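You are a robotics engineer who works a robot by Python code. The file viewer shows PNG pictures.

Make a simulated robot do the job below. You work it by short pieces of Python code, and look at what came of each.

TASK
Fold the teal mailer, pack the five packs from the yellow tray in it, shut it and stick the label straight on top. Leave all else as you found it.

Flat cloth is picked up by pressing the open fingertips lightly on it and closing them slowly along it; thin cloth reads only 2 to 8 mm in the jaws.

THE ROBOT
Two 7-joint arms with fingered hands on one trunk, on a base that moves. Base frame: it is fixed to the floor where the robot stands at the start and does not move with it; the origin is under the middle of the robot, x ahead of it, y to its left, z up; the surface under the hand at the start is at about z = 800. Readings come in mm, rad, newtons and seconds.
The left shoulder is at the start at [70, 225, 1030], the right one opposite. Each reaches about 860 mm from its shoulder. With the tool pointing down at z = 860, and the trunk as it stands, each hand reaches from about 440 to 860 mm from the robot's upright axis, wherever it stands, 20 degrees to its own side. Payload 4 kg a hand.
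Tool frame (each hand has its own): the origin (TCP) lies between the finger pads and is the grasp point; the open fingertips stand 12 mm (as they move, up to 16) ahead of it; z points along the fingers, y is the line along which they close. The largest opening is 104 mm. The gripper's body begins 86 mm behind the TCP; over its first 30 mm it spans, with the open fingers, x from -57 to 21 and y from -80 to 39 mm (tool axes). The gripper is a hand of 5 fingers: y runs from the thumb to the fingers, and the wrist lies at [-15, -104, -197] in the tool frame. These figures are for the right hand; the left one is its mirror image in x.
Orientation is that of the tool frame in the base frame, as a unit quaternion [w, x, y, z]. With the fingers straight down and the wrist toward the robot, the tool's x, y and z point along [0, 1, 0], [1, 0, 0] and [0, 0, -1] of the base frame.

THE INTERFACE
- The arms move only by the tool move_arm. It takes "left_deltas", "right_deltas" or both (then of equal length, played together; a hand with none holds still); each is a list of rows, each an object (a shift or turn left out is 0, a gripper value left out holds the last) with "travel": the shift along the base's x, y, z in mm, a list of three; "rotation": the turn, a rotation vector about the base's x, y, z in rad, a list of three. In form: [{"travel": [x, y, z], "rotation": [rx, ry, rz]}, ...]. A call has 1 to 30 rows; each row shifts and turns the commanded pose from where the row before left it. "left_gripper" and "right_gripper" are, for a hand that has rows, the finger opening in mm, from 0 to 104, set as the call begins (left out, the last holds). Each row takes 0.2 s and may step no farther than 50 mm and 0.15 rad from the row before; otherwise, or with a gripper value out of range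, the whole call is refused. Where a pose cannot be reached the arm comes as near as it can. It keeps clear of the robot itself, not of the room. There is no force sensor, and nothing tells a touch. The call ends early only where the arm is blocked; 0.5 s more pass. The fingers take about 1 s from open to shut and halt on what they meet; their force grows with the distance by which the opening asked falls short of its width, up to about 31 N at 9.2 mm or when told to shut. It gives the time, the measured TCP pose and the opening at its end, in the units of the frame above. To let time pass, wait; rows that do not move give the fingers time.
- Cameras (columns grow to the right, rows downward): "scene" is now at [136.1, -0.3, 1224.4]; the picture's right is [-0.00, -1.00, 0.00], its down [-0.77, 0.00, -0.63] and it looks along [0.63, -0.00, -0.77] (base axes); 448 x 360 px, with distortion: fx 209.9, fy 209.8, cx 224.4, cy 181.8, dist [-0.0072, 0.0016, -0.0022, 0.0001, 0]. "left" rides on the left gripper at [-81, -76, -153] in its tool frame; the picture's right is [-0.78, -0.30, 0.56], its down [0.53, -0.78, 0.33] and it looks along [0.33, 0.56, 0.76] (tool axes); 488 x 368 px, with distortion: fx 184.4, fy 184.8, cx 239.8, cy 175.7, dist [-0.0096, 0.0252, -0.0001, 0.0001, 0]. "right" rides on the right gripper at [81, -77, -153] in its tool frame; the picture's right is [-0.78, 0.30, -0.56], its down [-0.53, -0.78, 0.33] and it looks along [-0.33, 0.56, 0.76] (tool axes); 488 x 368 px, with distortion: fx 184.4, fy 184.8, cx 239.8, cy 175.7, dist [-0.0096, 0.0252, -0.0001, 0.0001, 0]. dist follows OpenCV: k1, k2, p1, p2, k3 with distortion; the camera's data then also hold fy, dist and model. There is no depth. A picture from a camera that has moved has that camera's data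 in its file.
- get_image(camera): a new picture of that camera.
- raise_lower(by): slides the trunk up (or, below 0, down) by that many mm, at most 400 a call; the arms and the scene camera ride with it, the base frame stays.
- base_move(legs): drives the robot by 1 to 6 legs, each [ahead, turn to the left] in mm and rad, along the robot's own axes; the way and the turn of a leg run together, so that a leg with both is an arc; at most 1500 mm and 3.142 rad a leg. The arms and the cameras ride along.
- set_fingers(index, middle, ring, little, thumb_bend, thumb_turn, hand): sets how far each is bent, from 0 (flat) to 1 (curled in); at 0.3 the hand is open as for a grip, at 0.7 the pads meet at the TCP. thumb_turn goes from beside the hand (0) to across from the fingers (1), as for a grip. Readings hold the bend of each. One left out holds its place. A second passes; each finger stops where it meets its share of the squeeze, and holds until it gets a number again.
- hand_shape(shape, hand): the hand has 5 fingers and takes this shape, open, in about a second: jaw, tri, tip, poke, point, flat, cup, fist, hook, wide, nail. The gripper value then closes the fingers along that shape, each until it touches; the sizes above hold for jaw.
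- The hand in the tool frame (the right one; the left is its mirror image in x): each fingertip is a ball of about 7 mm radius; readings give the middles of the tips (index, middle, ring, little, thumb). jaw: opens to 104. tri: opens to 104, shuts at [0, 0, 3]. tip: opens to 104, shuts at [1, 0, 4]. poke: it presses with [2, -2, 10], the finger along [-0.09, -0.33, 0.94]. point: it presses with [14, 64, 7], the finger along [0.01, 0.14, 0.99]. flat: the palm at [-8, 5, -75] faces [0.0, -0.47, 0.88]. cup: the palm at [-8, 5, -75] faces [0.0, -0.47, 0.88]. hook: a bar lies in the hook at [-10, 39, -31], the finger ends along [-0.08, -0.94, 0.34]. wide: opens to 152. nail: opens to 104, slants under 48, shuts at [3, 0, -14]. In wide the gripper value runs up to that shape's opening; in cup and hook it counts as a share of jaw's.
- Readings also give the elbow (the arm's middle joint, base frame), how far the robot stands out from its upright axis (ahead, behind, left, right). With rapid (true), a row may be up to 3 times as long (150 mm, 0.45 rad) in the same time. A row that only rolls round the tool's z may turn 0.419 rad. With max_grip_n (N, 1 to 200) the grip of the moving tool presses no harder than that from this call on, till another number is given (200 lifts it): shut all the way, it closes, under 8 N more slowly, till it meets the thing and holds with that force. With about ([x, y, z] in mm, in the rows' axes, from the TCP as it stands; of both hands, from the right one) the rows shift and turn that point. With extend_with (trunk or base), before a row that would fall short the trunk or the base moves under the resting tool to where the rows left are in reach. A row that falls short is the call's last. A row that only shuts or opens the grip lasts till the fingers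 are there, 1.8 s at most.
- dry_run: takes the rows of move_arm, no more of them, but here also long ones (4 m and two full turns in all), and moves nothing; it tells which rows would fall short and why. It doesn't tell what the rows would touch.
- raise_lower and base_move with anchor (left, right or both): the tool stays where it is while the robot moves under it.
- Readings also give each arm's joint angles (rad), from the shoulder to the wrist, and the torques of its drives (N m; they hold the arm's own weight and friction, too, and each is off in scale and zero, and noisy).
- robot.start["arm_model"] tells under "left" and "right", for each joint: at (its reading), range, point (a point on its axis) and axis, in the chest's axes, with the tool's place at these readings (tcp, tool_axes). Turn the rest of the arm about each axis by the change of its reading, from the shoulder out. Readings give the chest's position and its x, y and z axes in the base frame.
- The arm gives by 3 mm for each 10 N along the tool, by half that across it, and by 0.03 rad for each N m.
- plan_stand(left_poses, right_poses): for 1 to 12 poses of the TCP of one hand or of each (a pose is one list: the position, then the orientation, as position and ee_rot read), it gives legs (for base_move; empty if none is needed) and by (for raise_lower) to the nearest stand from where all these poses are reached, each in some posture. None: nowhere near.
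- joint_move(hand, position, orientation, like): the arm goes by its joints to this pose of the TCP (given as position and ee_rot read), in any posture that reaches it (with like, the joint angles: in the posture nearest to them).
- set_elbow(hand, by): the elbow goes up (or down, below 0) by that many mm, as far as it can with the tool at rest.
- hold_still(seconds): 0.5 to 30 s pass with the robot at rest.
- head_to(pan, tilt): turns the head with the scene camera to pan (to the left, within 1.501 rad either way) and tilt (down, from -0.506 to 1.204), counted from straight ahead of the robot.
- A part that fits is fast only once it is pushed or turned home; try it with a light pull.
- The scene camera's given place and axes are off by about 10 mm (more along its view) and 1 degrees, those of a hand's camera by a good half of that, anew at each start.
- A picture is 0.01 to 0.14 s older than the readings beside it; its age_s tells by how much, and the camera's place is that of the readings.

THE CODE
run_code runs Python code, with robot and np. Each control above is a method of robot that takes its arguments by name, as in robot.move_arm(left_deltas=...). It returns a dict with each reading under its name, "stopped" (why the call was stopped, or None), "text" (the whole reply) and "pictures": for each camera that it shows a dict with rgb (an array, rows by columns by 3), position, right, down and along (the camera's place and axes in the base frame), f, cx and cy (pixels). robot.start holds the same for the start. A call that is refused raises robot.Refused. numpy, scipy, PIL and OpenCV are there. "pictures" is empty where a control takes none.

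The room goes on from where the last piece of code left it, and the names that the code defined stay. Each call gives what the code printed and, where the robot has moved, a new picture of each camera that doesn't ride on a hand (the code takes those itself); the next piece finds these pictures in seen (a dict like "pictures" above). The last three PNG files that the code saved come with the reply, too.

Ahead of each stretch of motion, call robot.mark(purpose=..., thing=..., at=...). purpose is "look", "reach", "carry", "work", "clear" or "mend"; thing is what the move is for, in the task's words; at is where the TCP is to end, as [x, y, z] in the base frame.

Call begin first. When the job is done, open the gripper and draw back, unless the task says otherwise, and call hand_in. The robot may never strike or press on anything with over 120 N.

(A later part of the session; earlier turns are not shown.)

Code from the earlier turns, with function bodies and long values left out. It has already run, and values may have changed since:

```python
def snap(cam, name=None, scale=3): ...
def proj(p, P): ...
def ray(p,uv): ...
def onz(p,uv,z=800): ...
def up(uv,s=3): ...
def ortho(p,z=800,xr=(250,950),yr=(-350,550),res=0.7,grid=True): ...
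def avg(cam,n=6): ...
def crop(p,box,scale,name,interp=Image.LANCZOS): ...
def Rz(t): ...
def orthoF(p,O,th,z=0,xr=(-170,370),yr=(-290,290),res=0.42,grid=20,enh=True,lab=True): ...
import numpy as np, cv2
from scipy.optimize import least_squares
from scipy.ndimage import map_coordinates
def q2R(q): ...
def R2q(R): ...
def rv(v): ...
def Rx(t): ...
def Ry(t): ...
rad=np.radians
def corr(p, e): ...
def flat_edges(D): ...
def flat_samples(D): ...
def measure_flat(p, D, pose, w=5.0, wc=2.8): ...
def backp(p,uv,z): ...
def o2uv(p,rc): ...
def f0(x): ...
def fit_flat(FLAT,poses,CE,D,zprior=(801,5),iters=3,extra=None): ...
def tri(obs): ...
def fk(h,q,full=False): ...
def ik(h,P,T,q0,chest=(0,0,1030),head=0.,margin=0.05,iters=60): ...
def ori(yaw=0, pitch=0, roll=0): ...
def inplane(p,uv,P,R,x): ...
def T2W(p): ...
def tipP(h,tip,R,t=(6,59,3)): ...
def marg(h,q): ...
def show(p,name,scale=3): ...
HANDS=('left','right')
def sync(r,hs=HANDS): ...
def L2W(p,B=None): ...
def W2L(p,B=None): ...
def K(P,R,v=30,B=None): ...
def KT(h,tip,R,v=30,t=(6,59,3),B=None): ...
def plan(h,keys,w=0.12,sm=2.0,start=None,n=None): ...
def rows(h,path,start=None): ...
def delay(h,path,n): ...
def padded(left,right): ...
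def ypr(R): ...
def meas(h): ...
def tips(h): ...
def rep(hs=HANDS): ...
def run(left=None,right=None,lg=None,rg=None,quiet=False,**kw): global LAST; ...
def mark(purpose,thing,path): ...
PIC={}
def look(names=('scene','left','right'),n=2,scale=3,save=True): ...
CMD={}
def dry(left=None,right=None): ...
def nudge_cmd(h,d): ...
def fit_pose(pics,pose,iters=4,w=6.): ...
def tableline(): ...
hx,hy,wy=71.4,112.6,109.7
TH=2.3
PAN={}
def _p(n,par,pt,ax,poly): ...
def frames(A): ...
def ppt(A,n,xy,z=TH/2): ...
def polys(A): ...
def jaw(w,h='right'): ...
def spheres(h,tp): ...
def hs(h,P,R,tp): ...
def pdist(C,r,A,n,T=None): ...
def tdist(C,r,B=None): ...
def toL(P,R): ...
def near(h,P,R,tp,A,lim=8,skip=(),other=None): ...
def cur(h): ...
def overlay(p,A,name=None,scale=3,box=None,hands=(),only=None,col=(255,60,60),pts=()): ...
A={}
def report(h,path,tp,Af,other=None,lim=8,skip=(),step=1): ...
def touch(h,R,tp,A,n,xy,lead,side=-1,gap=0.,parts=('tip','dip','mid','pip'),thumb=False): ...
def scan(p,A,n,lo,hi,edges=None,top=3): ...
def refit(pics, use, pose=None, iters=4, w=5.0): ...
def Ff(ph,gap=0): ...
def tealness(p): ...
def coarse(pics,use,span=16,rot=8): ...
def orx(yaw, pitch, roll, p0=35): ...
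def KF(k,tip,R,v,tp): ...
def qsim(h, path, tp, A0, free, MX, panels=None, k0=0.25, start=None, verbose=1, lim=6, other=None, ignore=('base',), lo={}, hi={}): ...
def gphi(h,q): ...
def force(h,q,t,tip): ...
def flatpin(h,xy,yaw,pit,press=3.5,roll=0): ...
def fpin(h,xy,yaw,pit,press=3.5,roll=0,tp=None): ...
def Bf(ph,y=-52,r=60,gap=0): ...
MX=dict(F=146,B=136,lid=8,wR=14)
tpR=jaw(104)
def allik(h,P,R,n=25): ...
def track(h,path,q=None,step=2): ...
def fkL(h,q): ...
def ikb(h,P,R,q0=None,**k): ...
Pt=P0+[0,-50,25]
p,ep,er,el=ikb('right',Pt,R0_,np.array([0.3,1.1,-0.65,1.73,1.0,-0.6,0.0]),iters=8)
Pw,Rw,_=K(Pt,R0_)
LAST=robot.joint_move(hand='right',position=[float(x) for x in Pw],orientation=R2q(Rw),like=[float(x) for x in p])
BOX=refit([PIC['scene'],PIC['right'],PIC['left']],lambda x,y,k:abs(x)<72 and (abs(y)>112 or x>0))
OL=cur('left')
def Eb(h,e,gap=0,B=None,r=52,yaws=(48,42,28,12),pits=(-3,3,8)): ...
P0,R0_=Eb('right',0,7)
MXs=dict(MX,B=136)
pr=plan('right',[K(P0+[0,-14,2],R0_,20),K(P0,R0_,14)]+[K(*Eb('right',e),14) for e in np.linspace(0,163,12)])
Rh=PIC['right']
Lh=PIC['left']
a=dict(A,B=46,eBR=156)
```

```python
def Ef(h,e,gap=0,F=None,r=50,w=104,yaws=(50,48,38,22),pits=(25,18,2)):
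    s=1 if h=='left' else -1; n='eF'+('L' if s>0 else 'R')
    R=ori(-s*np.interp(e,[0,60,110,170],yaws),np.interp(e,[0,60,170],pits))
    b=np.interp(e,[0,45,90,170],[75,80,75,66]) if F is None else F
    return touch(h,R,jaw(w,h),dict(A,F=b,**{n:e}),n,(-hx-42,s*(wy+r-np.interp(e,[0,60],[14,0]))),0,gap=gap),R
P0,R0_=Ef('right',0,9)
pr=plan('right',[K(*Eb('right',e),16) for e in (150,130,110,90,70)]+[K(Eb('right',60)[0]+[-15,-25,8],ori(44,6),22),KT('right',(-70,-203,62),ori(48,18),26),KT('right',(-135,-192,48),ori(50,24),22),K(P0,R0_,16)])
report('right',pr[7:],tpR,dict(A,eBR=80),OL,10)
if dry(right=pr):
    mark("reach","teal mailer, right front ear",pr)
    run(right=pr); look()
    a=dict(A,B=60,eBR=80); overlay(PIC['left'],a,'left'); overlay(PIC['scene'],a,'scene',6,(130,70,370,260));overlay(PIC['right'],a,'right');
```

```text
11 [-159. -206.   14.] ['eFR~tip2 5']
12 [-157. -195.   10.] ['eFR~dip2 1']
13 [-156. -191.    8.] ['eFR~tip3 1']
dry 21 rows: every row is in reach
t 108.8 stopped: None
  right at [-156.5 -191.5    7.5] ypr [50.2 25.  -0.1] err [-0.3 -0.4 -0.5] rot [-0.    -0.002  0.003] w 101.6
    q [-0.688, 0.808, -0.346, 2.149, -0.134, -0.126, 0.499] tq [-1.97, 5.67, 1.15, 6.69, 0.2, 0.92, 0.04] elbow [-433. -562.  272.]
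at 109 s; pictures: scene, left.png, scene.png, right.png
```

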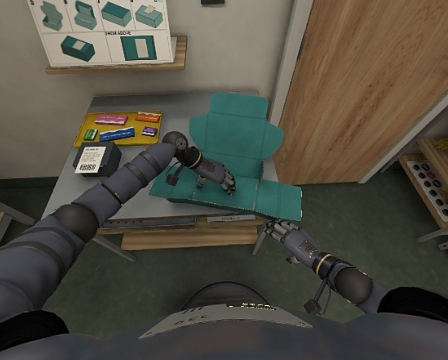

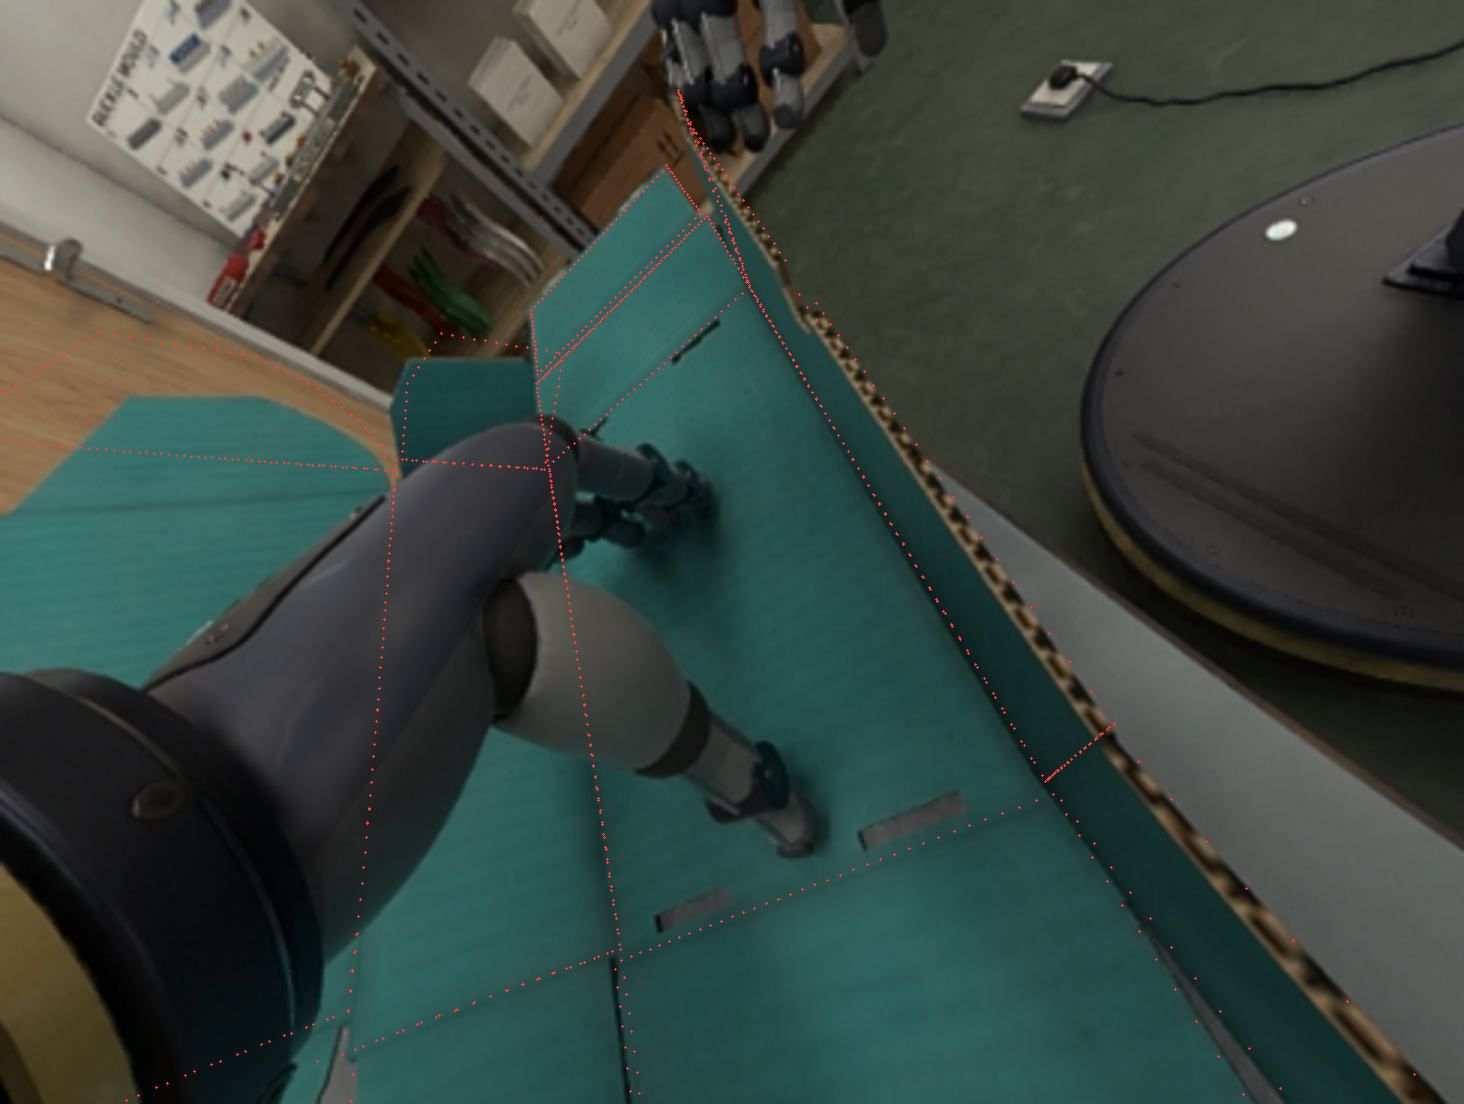

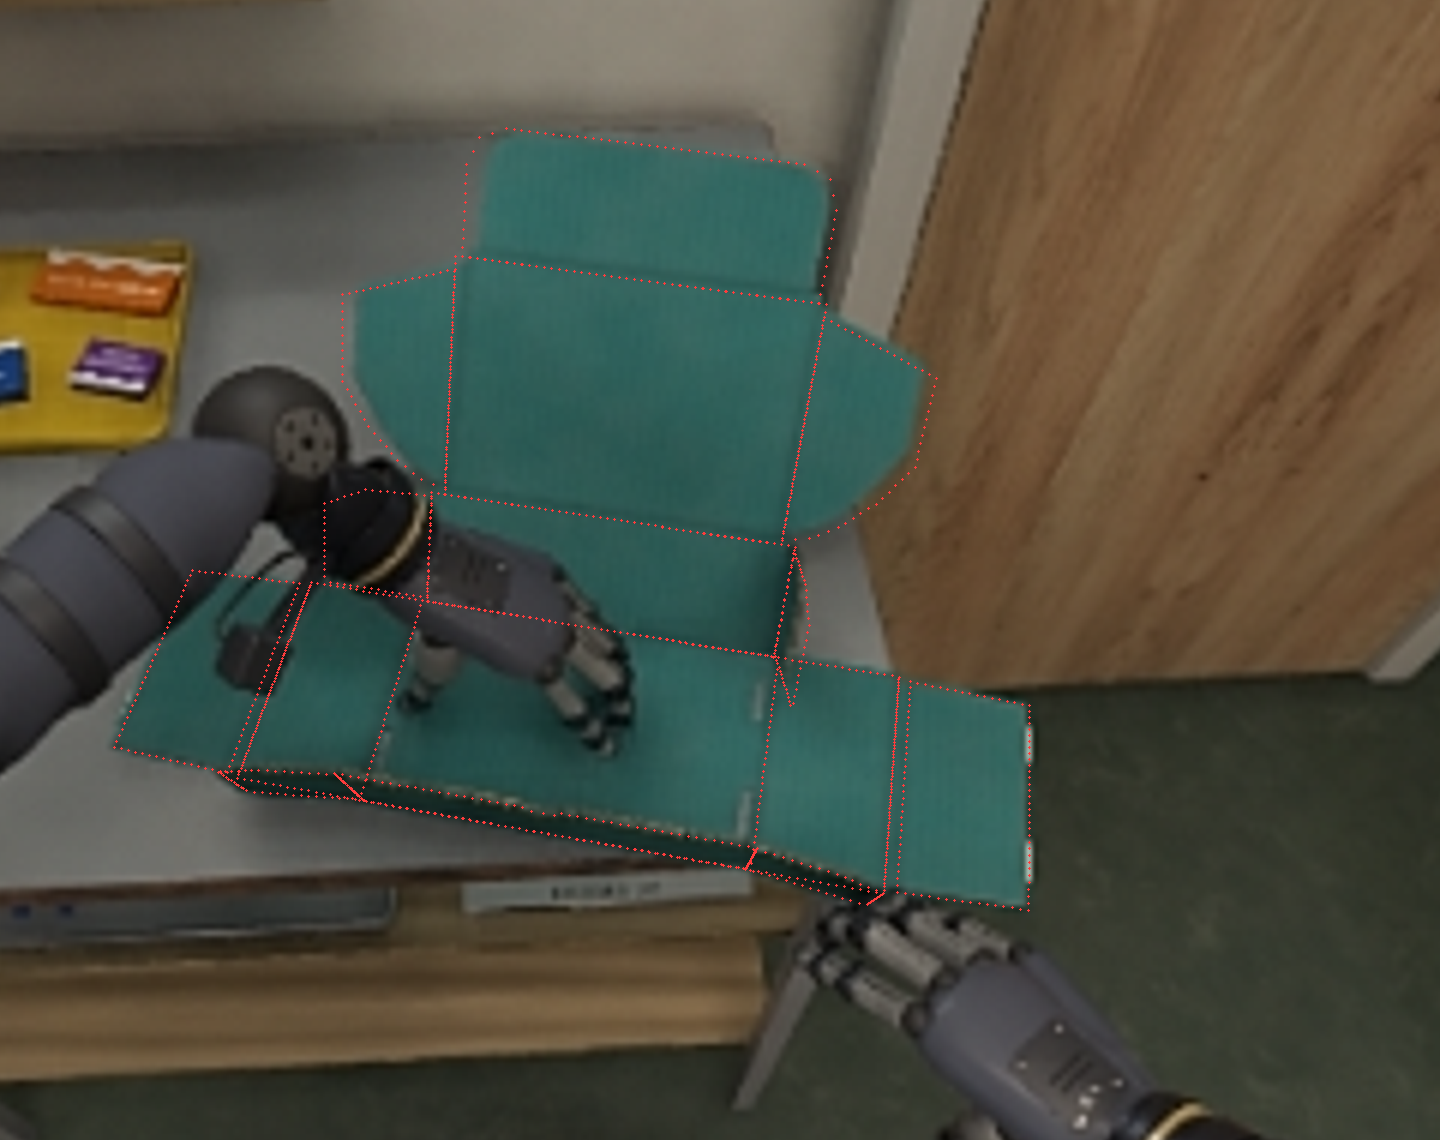

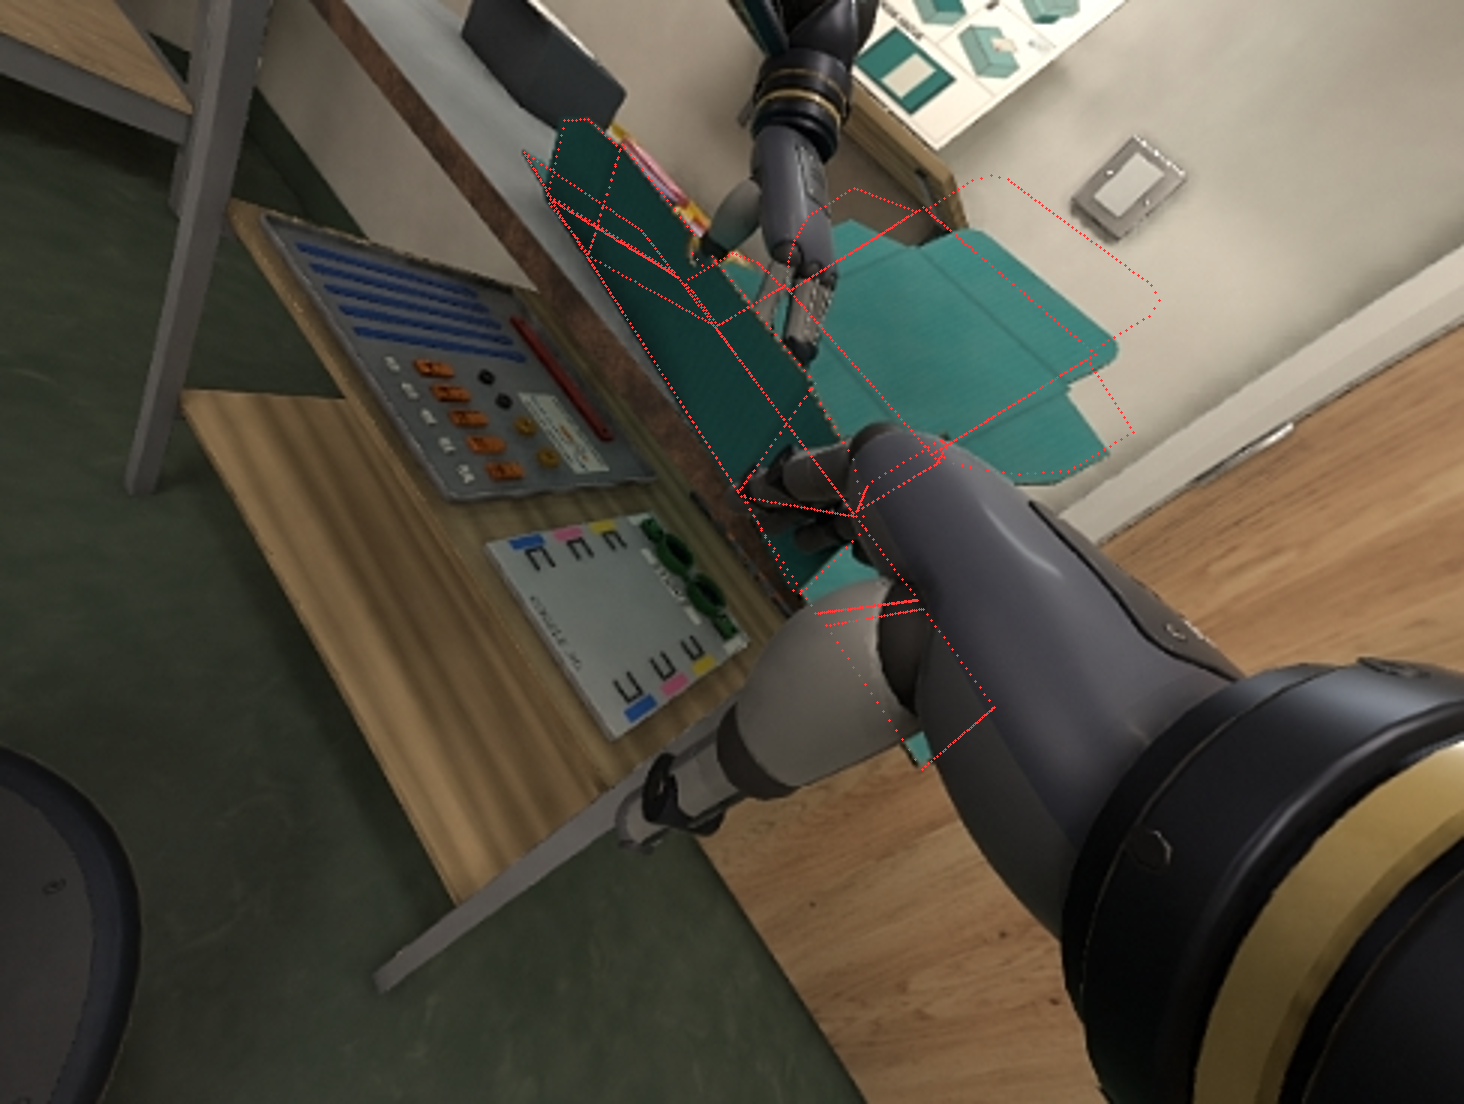

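```python
lib6=r'''
from scipy.ndimage import gaussian_filter
def _edges():
    E=[]
    for n,(par,pt,ax,poly) in PAN.items():
        for a,b in zip(poly,np.roll(poly,-1,0)):
            a=a.astype(float); b=b.astype(float); L=np.linalg.norm(b-a)
            if L<6: continue
            for u in (np.arange(int(L/7)+1)+0.5)/(int(L/7)+1):
                q=a+u*(b-a); d=(b-a)/L; hinge=None; skip=False
                for m,(pm,ptm,axm,pol) in PAN.items():
                    if pm is None or (m!=n and pm!=n): continue
                    if abs(abs(d@axm[:2])-1)<1e-3 and abs(np.cross(np.r_[q,0]-ptm*[1,1,0],axm)[2])<0.3:
                        o=pm if m==n else m
                        if cv2.pointPolygonTest(PAN[o][3],(float(q[0]),float(q[1])),True)>-0.5:
                            hinge=m; skip=(m!=n)
                if not skip: E.append((n,np.r_[q,TH/2],np.r_[d,0],hinge))
    return E
EDG=_edges(); EN=np.array([e[0] for e in EDG]); EQ=np.array([e[1] for e in EDG]); ED=np.array([e[2] for e in EDG])
def epts(A):
    T=frames(A); Q=np.zeros_like(EQ); Dd=np.zeros_like(ED)
    for n in PAN:
        m=EN==n; Q[m]=EQ[m]@T[n][0].T+T[n][1]; Dd[m]=ED[m]@T[n][0].T
    return Q,Dd,T
def robot_spheres():
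    Cs=[];rs=[]
    for h in HANDS:
        C,r,nm=cur(h); Cs.append(C); rs.append(r+2); w=C[nm.index('wrist')]; e=W2L(LAST[h+'_elbow'])
        Cs.append(np.linspace(w,e,12)); rs.append(np.linspace(45,62,12))
    return np.vstack(Cs),np.concatenate(rs)
def visible(p,A,occ):
    Q,Dd,T=epts(A); c=W2L(p['position']); V=Q-c; L=np.linalg.norm(V,axis=1); V=V/L[:,None]; ok=np.ones(len(Q),bool)
    for n in PAN:
        R,t=T[n]; o=(c-t)@R; d=V@R; s=(TH/2-o[2])/np.where(np.abs(d[:,2])<1e-6,1e-6,d[:,2]); X=o[:2]+s[:,None]*d[:,:2]
        for i in np.where(ok&(s>0)&(s<L-2.5)&(EN!=n))[0]:
            if cv2.pointPolygonTest(PAN[n][3],(float(X[i,0]),float(X[i,1])),True)>0.8: ok[i]=False
    C,r=occ; keep=np.linalg.norm(C-c,axis=1)>r+8; C=C[keep]-c; r=r[keep]; s=V@C.T; d2=(C*C).sum(1)[None]-s*s
    ok&=~((d2<r[None]**2)&(s>0)&(s<L[:,None])).any(1)
    return ok
def fitA(pics,A,free,pose=True,ws=(9,6,4,3,2.5),skip=(),verbose=True,occ=None):
    global BOX
    A=dict(A); B0_=BOX.copy(); occ=occ or robot_spheres(); x=np.r_[0,0,0,[A.get(n,0) for n in free]].astype(float); x0=x.copy()
    ims=[np.stack([gaussian_filter(np.sqrt(p['rgb'][...,c].astype(float)+6),0.6) for c in range(3)],-1) for p in pics]
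    def world(x):
        a=dict(A,**dict(zip(free,x[3:]))); Q,Dd,T=epts(a); B=np.r_[L2W((x[0],x[1],0),B0_),B0_[3]+rad(x[2])]; R=Rz(B[3]); return a,B,Q@R.T+B[:3],Dd@R.T
    for w in ws:
        a,B,W,Dw=world(x); BOX=B0_; obs=[]
        use=np.array([(e[3] is None or abs(a.get(e[3],0))>35) and e[0] not in skip for e in EDG])
        for p,im in zip(pics,ims):
            uv=proj(p,W); t=proj(p,W+Dw)-uv; nt=np.linalg.norm(t,axis=1); t=t/nt[:,None]; n=np.stack([-t[:,1],t[:,0]],1); H,Wd=im.shape[:2]
            ok=visible(p,a,occ)&use&np.isfinite(uv).all(1)&(uv[:,0]>4)&(uv[:,0]<Wd-5)&(uv[:,1]>4)&(uv[:,1]<H-5); i=np.where(ok)[0]
            if len(i)==0: continue
            s=np.arange(-w-0.5,w+0.51,0.25); pr=0
            for k in (-1.5,0,1.5):
                G=uv[i,None]+s[None,:,None]*n[i,None]+k*t[i,None]; pr=pr+np.stack([map_coordinates(im[...,c],[G[...,1],G[...,0]],order=1,mode='nearest') for c in range(3)],-1)/3
            df=pr[:,4:]-pr[:,:-4]; g=np.sqrt((df**2).sum(-1)/3+3*(df[...,0]-df[...,1])**2); sc=s[2:-2]
            tl=(pr[...,1]**2-pr[...,0]**2)/(pr[...,1]**2+pr[...,0]**2); g=g*(tl.max(1)>0.15)[:,None]
            j=(g*np.exp(-0.5*(sc/(0.9*w))**2)).argmax(1); gs=g[np.arange(len(i)),j]; m=gs>0.35
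            obs.append((p,i[m],(uv[i]+sc[j][:,None]*n[i])[m],n[i][m],np.minimum(1,gs[m]/1.2)/(0.5+0.8*nt[i][m].clip(0,3))))
        def f(x):
            a,B,W,Dw=world(x); r=[np.nan_to_num(((proj(p,W[i])-u)*n).sum(1))*wt for p,i,u,n,wt in obs]
            r=np.concatenate(r); c=max(0.6,w/5); r=np.sign(r)*c*np.sqrt(np.log1p((r/c)**2))
            return np.r_[r,(x-x0)/np.r_[[8,8,4] if pose else [1e-3]*3,[15]*len(free)]]
        s_=least_squares(f,x,diff_step=None,x_scale=1.0,max_nfev=12); x=s_.x
    a,B,W,Dw=world(x); BOX=B if pose else B0_
    sd=np.sqrt(np.diag(np.linalg.inv(s_.jac.T@s_.jac)))
    if verbose: print('shift',x[:3].round(1),{n:'%.1f(%.1f)'%(a[n],sd[3+k]) for k,n in enumerate(free)},'n',[len(o[1]) for o in obs],'rms',np.sqrt(np.mean(s_.fun**2)).round(2))
    return {k:float(v) for k,v in a.items()}
def ov(A,sb=(130,70,370,260),names=('scene','left','right')):
    for c in names: overlay(PIC[c],A,c,*((6,sb) if c=='scene' else (3,)))
def P3(names=('scene','left','right')): return [PIC[c] for c in names]
'''
open('lib6.py','w').write(lib6); exec(lib6)
A=fitA(P3(),dict(A,B=48,eBR=85,lid=2),['F','B','lid','tuck','wR','wL','eBR','eBL','eFL','eFR']); ov(A,names=('left','right'))
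```

```text
shift [-0.1  0.4  0.3] {'F': '73.7(0.3)', 'B': '49.0(0.7)', 'lid': '1.4(1.1)', 'tuck': '-2.5(0.9)', 'wR': '7.9(0.8)', 'wL': '0.3(1.1)', 'eBR': '86.2(0.7)', 'eBL': '0.2(1.3)', 'eFL': '-7.1(0.5)', 'eFR': '-9.3(0.8)'} n [356, 162, 215] rms 0.42
at 109 s; pictures: left.png, right.png
```

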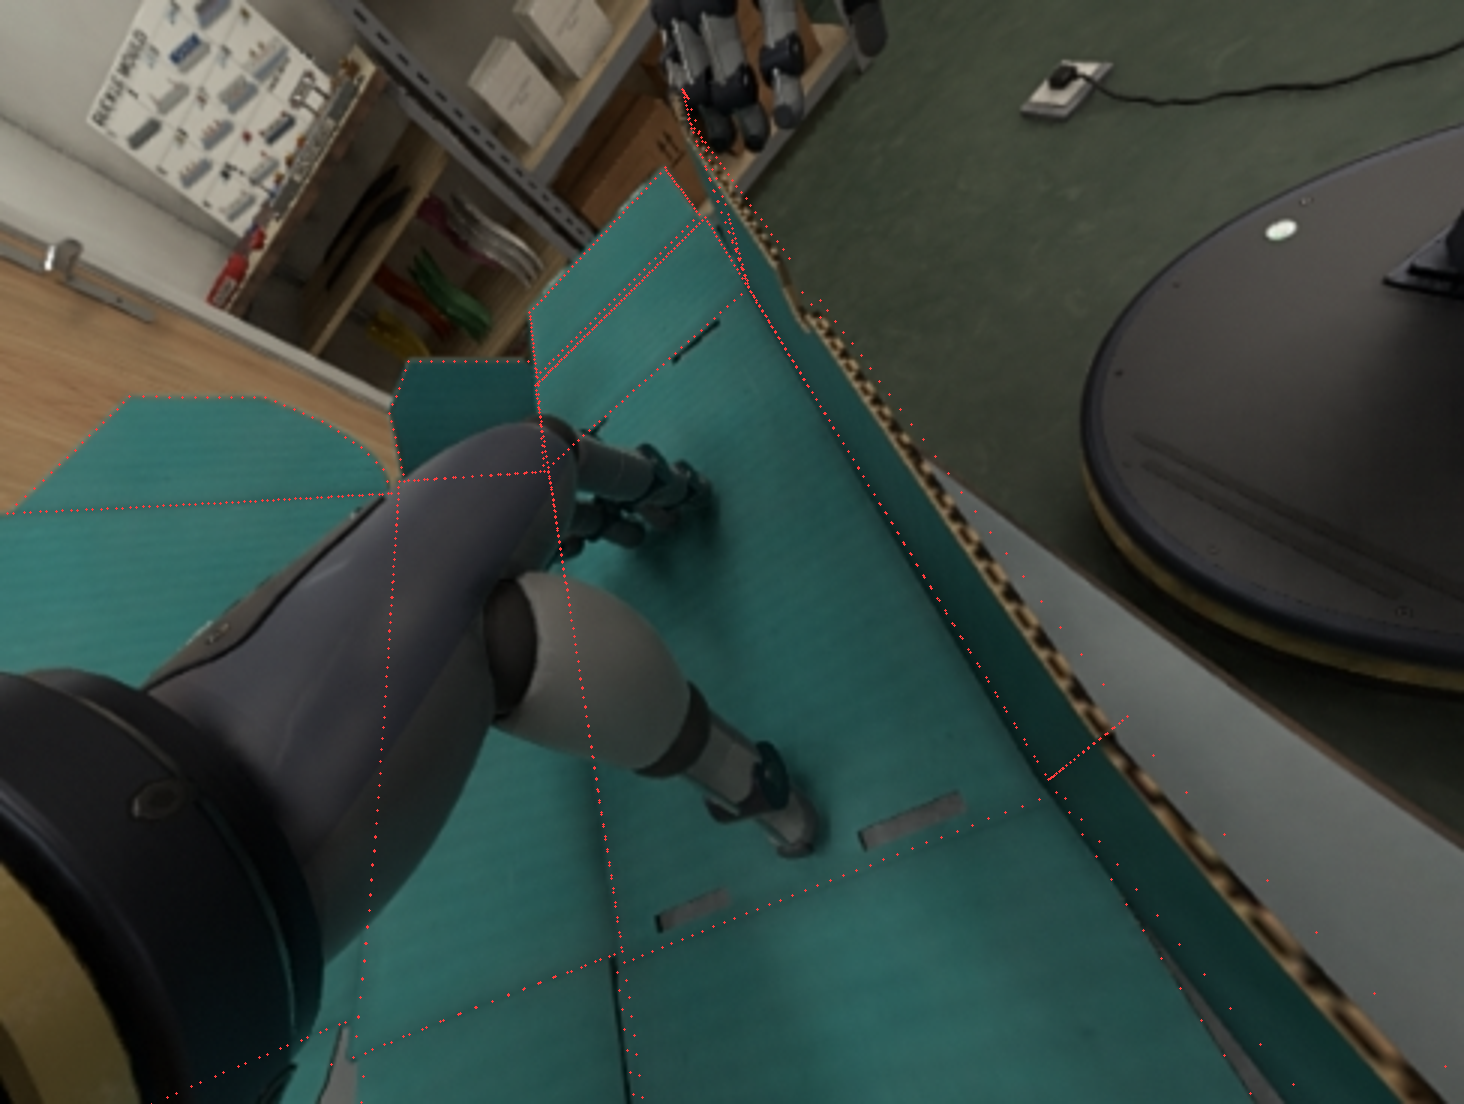

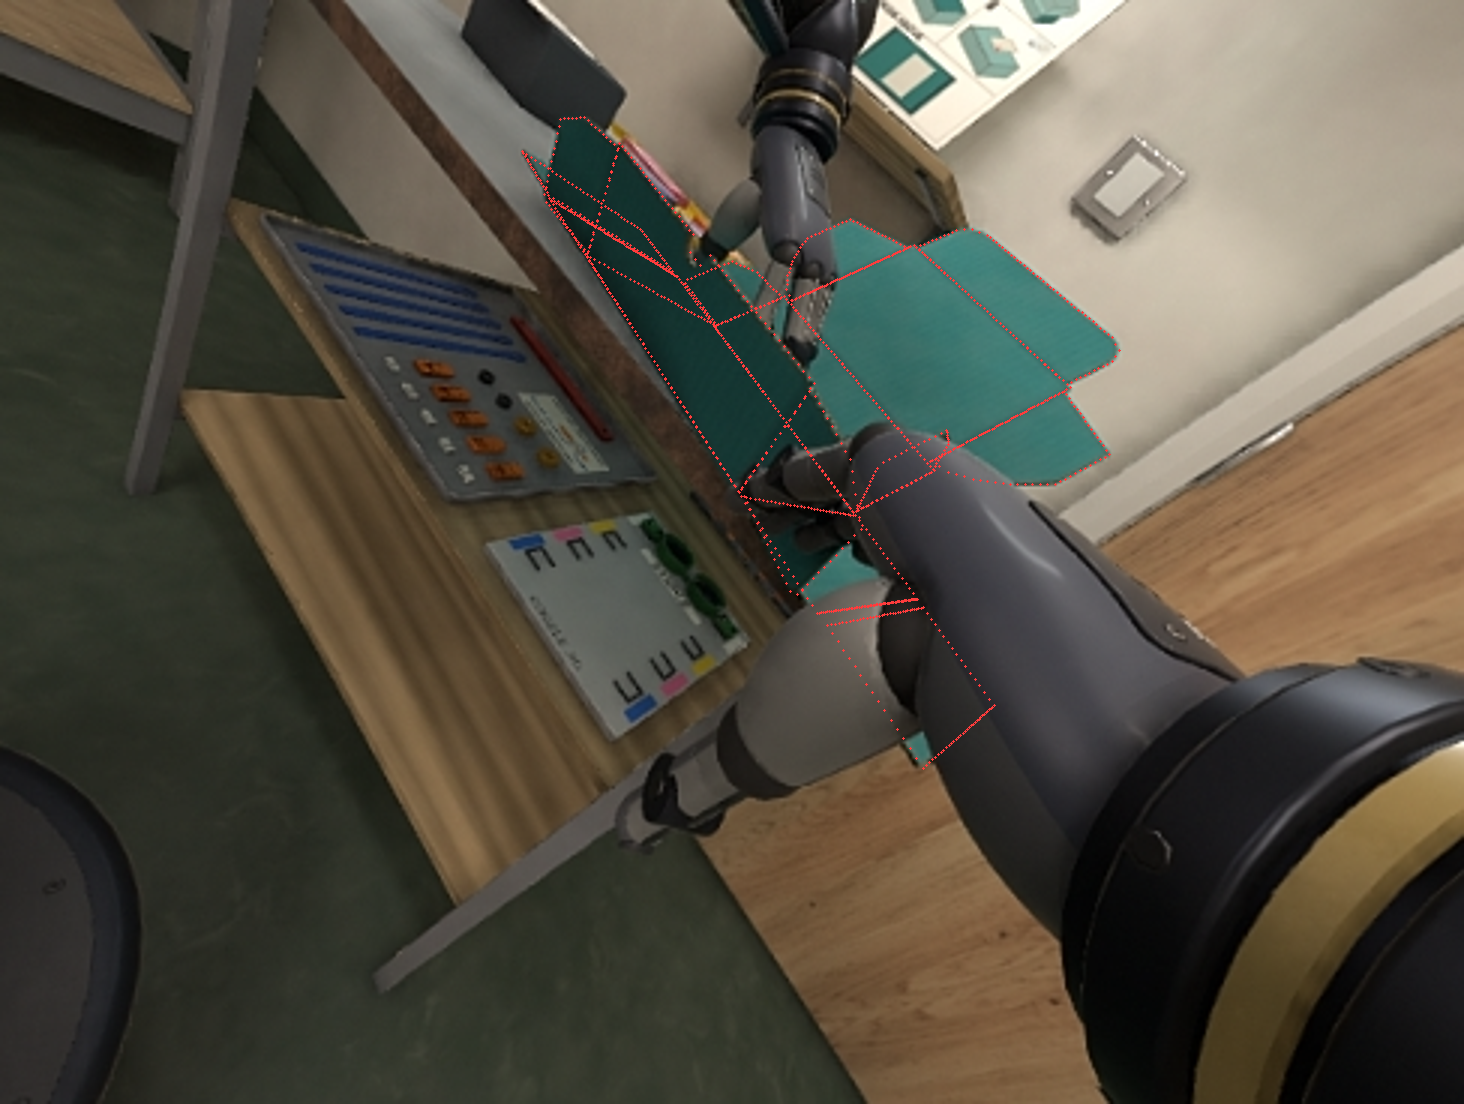

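```python
A['F']=75
lib5=open('lib5.py').read()
lib5=lib5.replace("d=rad(x-0.52*mx); ex=rad(np.maximum(0,x-mx)); e=(0.5*ks*d*d-0.26*ks*ex*ex).sum()+G@(x-x0); g=rad(ks*d-0.52*ks*ex)+G",
 "d=rad(x-0.35*mx); ex=rad(np.maximum(0,x-mx)); dx=x-xs; sq=np.sqrt(dx*dx+0.0004); e=(0.5*ks*d*d-0.175*ks*ex*ex+ks*0.384*rad(sq)).sum()+G@(x-x0); g=rad(ks*d-0.35*ks*ex+ks*0.384*dx/sq)+G")
lib5=lib5.replace("            for rep_ in range(2):","            xs=np.array([a.get(n,0) for n in free],float)\n            for rep_ in range(3):").replace("k0=0.25","k0=0.125").replace("0.45e-6","0.38e-6")
open('lib5.py','w').write(lib5); exec(lib5)
MX.update(eBR=160)
def Ef(h,e,gap=0,F=None,r=50,w=104,yaws=(50,48,38,24),pits=(25,16,0)):
    s=1 if h=='left' else -1; n='eF'+('L' if s>0 else 'R')
    R=ori(-s*np.interp(e,[0,60,110,170],yaws),np.interp(e,[0,60,170],pits))
    b=np.interp(e,[0,45,90,170],[75,80,77,60]) if F is None else F
    return touch(h,R,jaw(w,h),dict(A,F=b,**{n:e}),n,(-hx-42,s*(wy+r-np.interp(e,[0,60],[14,0]))),0,gap=gap),R
pr=plan('right',[K(*Ef('right',e),14) for e in np.linspace(5,163,12)])
res,mx=qsim('right',pr,tpR,A,['F','eFR'],MX,panels=['F','eFR'],other=OL,lim=9,ignore=(),lo={'eFR':-20})
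dry(right=pr)
```

```text
0 [-154. -192.    9.] {'F': 75, 'eFR': -6} ['eFR~dip2 -0']
1 [-145. -194.   12.] {'F': 75, 'eFR': 3} ['eFR~dip2 -0']
2 [-132. -198.   17.] {'F': 75, 'eFR': 14} ['eFR~dip2 -0']
3 [-120. -201.   21.] {'F': 74, 'eFR': 23} ['eFR~dip2 -0']
4 [-107. -201.   25.] {'F': 74, 'eFR': 32} ['eFR~dip1 -0']
5 [ -94. -198.   30.] {'F': 74, 'eFR': 43} ['eFR~dip1 -0']
6 [ -83. -193.   34.] {'F': 74, 'eFR': 54} ['eFR~dip1 -0']
7 [ -75. -183.   38.] {'F': 74, 'eFR': 68} ['eFR~dip0 -0']
8 [ -72. -171.   42.] {'F': 74, 'eFR': 81} ['eFR~dip0 -0']
9 [ -73. -158.   46.] {'F': 71, 'eFR': 94} ['eFR~dip0 -0']
10 [ -77. -146.   49.] {'F': 66, 'eFR': 105} ['eFR~dip0 -0']
11 [ -84. -134.   51.] {'F': 62, 'eFR': 115} ['eFR~dip0 -0']
12 [ -91. -122.   53.] {'F': 61, 'eFR': 125} ['eFR~tip0 -0']
13 [-101. -112.   53.] {'F': 57, 'eFR': 135} ['eFR~tip0 -0']
14 [-111. -103.   52.] {'F': 53, 'eFR': 145} ['eFR~tip0 -0']
15 [-119.  -97.   51.] {'F': 50, 'eFR': 152} ['eFR~tip0 -0']
16 [-122.  -95.   51.] {'F': 49, 'eFR': 154} ['eFR~tip0 -0']
dry 17 rows: every row is in reach
at 109 s; pictures: scene
```

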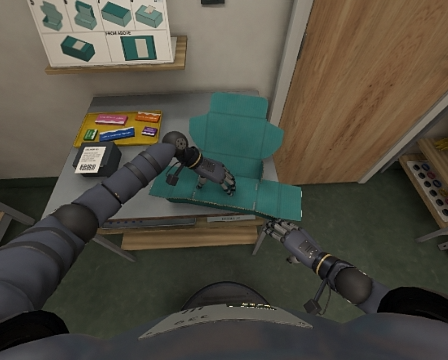

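```python
def Ef(h,e,gap=0,F=None,r=50,w=104,yaws=(50,46,28,20),pits=(25,14,0)):
    s=1 if h=='left' else -1; n='eF'+('L' if s>0 else 'R')
    R=ori(-s*np.interp(e,[0,60,120,170],yaws),np.interp(e,[0,60,170],pits))
    b=np.interp(e,[0,45,90,170],[75,78,76,64]) if F is None else F
    return touch(h,R,jaw(w,h),dict(A,F=b,**{n:e}),n,(-hx-42,s*(wy+r-np.interp(e,[0,60],[14,0]))),0,gap=gap),R
pr1=plan('right',[K(*Ef('right',e),14) for e in np.linspace(5,118,9)])
res,mx=qsim('right',pr1,tpR,A,['F','eFR'],MX,panels=['F','eFR'],other=OL,lim=9,ignore=(),lo={'eFR':-20},verbose=4)
Pe,Re=Ef('right',160,F=84,w=18,yaws=(0,0,12,12),pits=(0,0,0)); print(Pe,(jaw(18)@Re.T+Pe).round())
pr2=plan('right',[K(Pe,Re,16)],start=pr1[-1],sm=1.5); print(len(pr2))
for lead in (1.0,0.0):
    wi=lambda i:jaw(max(18,104-21*(i+1+lead)))
    res2,mx2=qsim('right',pr2,wi,res[-1],['F','eFR'],mx,panels=['F','eFR'],other=OL,lim=9,ignore=(),lo={'eFR':-20},start=pr1[-1])
dry(right=pr1+pr2)
```

```text
0 [-154. -192.    9.] {'F': 75, 'eFR': -5} ['eFR~dip2 -0']
4 [-107. -200.   27.] {'F': 74, 'eFR': 33} ['eFR~dip1 -0']
8 [ -76. -167.   45.] {'F': 74, 'eFR': 83} ['eFR~dip0 -0']
12 [ -87. -128.   52.] {'F': 63, 'eFR': 114} ['eFR~dip0 -0']
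[-65.485 -74.68   49.335] [[ -51.  -66.   46.]
 [ -47.  -82.   45.]
 [ -43.  -98.   49.]
 [ -39. -112.   63.]
 [ -82.  -78.   46.]]
5
0 [ -85. -122.   52.] {'F': 61, 'eFR': 116} ['eFR~dip0 -0']
1 [ -79. -109.   51.] {'F': 58, 'eFR': 125} ['F~tip4 2', 'eFR~tip0 -0']
2 [-73. -94.  50.] {'F': 78, 'eFR': 154} ['F~tip4 -0', 'eFR~tip0 -0']
3 [-68. -80.  50.] {'F': 85, 'eFR': 161} ['F~tip4 -0', 'eFR~tip0 -0']
4 [-65. -75.  49.] {'F': 87, 'eFR': 163} ['F~tip4 -0', 'eFR~tip0 -0', 'HAND pip0~pip0 29']
0 [ -85. -122.   52.] {'F': 62, 'eFR': 116} ['eFR~dip0 -0']
1 [ -79. -109.   51.] {'F': 61, 'eFR': 124} ['eFR~tip0 -0']
2 [-73. -94.  50.] {'F': 68, 'eFR': 138} ['F~tip_ip -0', 'eFR~tip0 -0']
3 [-68. -80.  50.] {'F': 84, 'eFR': 159} ['F~tip4 -0', 'eFR~tip0 -0']
4 [-65. -75.  49.] {'F': 87, 'eFR': 163} ['F~tip4 -0', 'eFR~tip0 -0', 'HAND pip0~pip0 29']
dry 18 rows: every row is in reach
at 109 s; pictures: scene
```

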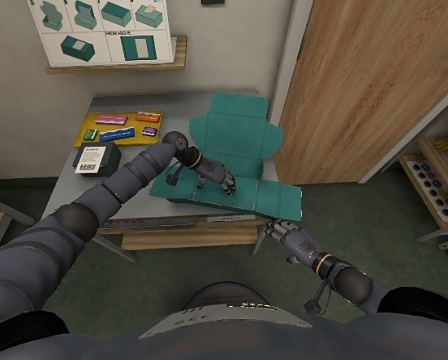

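```python
def Ef(h,e,gap=0,F=None,r=50,w=104,yaws=(50,48,38,24),pits=(25,16,0)):
    s=1 if h=='left' else -1; n='eF'+('L' if s>0 else 'R')
    R=ori(-s*np.interp(e,[0,60,110,170],yaws),np.interp(e,[0,60,170],pits))
    b=np.interp(e,[0,45,90,170],[75,78,76,55]) if F is None else F
    return touch(h,R,jaw(w,h),dict(A,F=b,**{n:e}),n,(-hx-np.interp(e,[60,140],[42,36]),s*(wy+r-np.interp(e,[0,60],[14,0]))),0,gap=gap),R
pr1=plan('right',[K(*Ef('right',e),14) for e in np.linspace(5,164,12)])
pr2=plan('right',[K(*Ef('right',e,F=58),15) for e in np.linspace(150,65,7)],start=pr1[-1])
res,mx=qsim('right',pr1+pr2,tpR,A,['F','eFR'],MX,panels=['F','eFR'],other=OL,lim=9,ignore=(),lo={'eFR':-20},verbose=3)
if dry(right=pr1+pr2):
    mark("work","teal mailer, right front ear",pr2)
    run(right=pr1+pr2); look()
    A=fitA(P3(),dict(A,F=58,eFR=82),['F','B','eBR','eFL','eFR']); ov(A)
```

```text
0 [-154. -192.    9.] {'F': 75, 'eFR': -6} ['eFR~dip2 -0']
3 [-120. -201.   21.] {'F': 74, 'eFR': 23} ['eFR~dip2 -0']
6 [ -83. -192.   35.] {'F': 74, 'eFR': 54} ['eFR~dip1 -0']
9 [ -74. -157.   44.] {'F': 70, 'eFR': 95} ['eFR~dip0 -0']
12 [ -93. -121.   49.] {'F': 60, 'eFR': 128} ['eFR~tip0 -0']
15 [-120.  -97.   46.] {'F': 50, 'eFR': 156} ['eFR~tip0 -0']
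18 [-113. -104.   48.] {'F': 49, 'eFR': 145} ['eFR~tip0 -0']
21 [ -92. -143.   54.] {'F': 49, 'eFR': 106} ['eFR~tip0 -0']
24 [ -93. -183.   47.] {'F': 49, 'eFR': 77} ['eFR~dip0 6']
25 [ -94. -187.   46.] {'F': 49, 'eFR': 77} []
dry 26 rows: every row is in reach
t 114.4 stopped: None
  right at [ -93.3 -186.9   45.1] ypr [46.9 15.   0.1] err [ 0.2 -0.3 -0.4] rot [-0.002  0.004 -0.001] w 100.4
    q [-0.286, 1.009, -0.543, 2.258, 0.134, -0.545, 0.585] tq [3.23, 8.07, 2.39, 6.49, -0.09, 0.8, 0.0] elbow [-329. -576.  282.]
shift [ 0.5 -0.3 -0.2] {'F': '64.8(0.2)', 'B': '48.7(0.1)', 'eBR': '86.9(0.6)', 'eFL': '-7.7(0.6)', 'eFR': '78.5(0.7)'} n [365, 205, 256] rms 0.42
at 114 s; pictures: scene, scene.png, left.png, right.png
```

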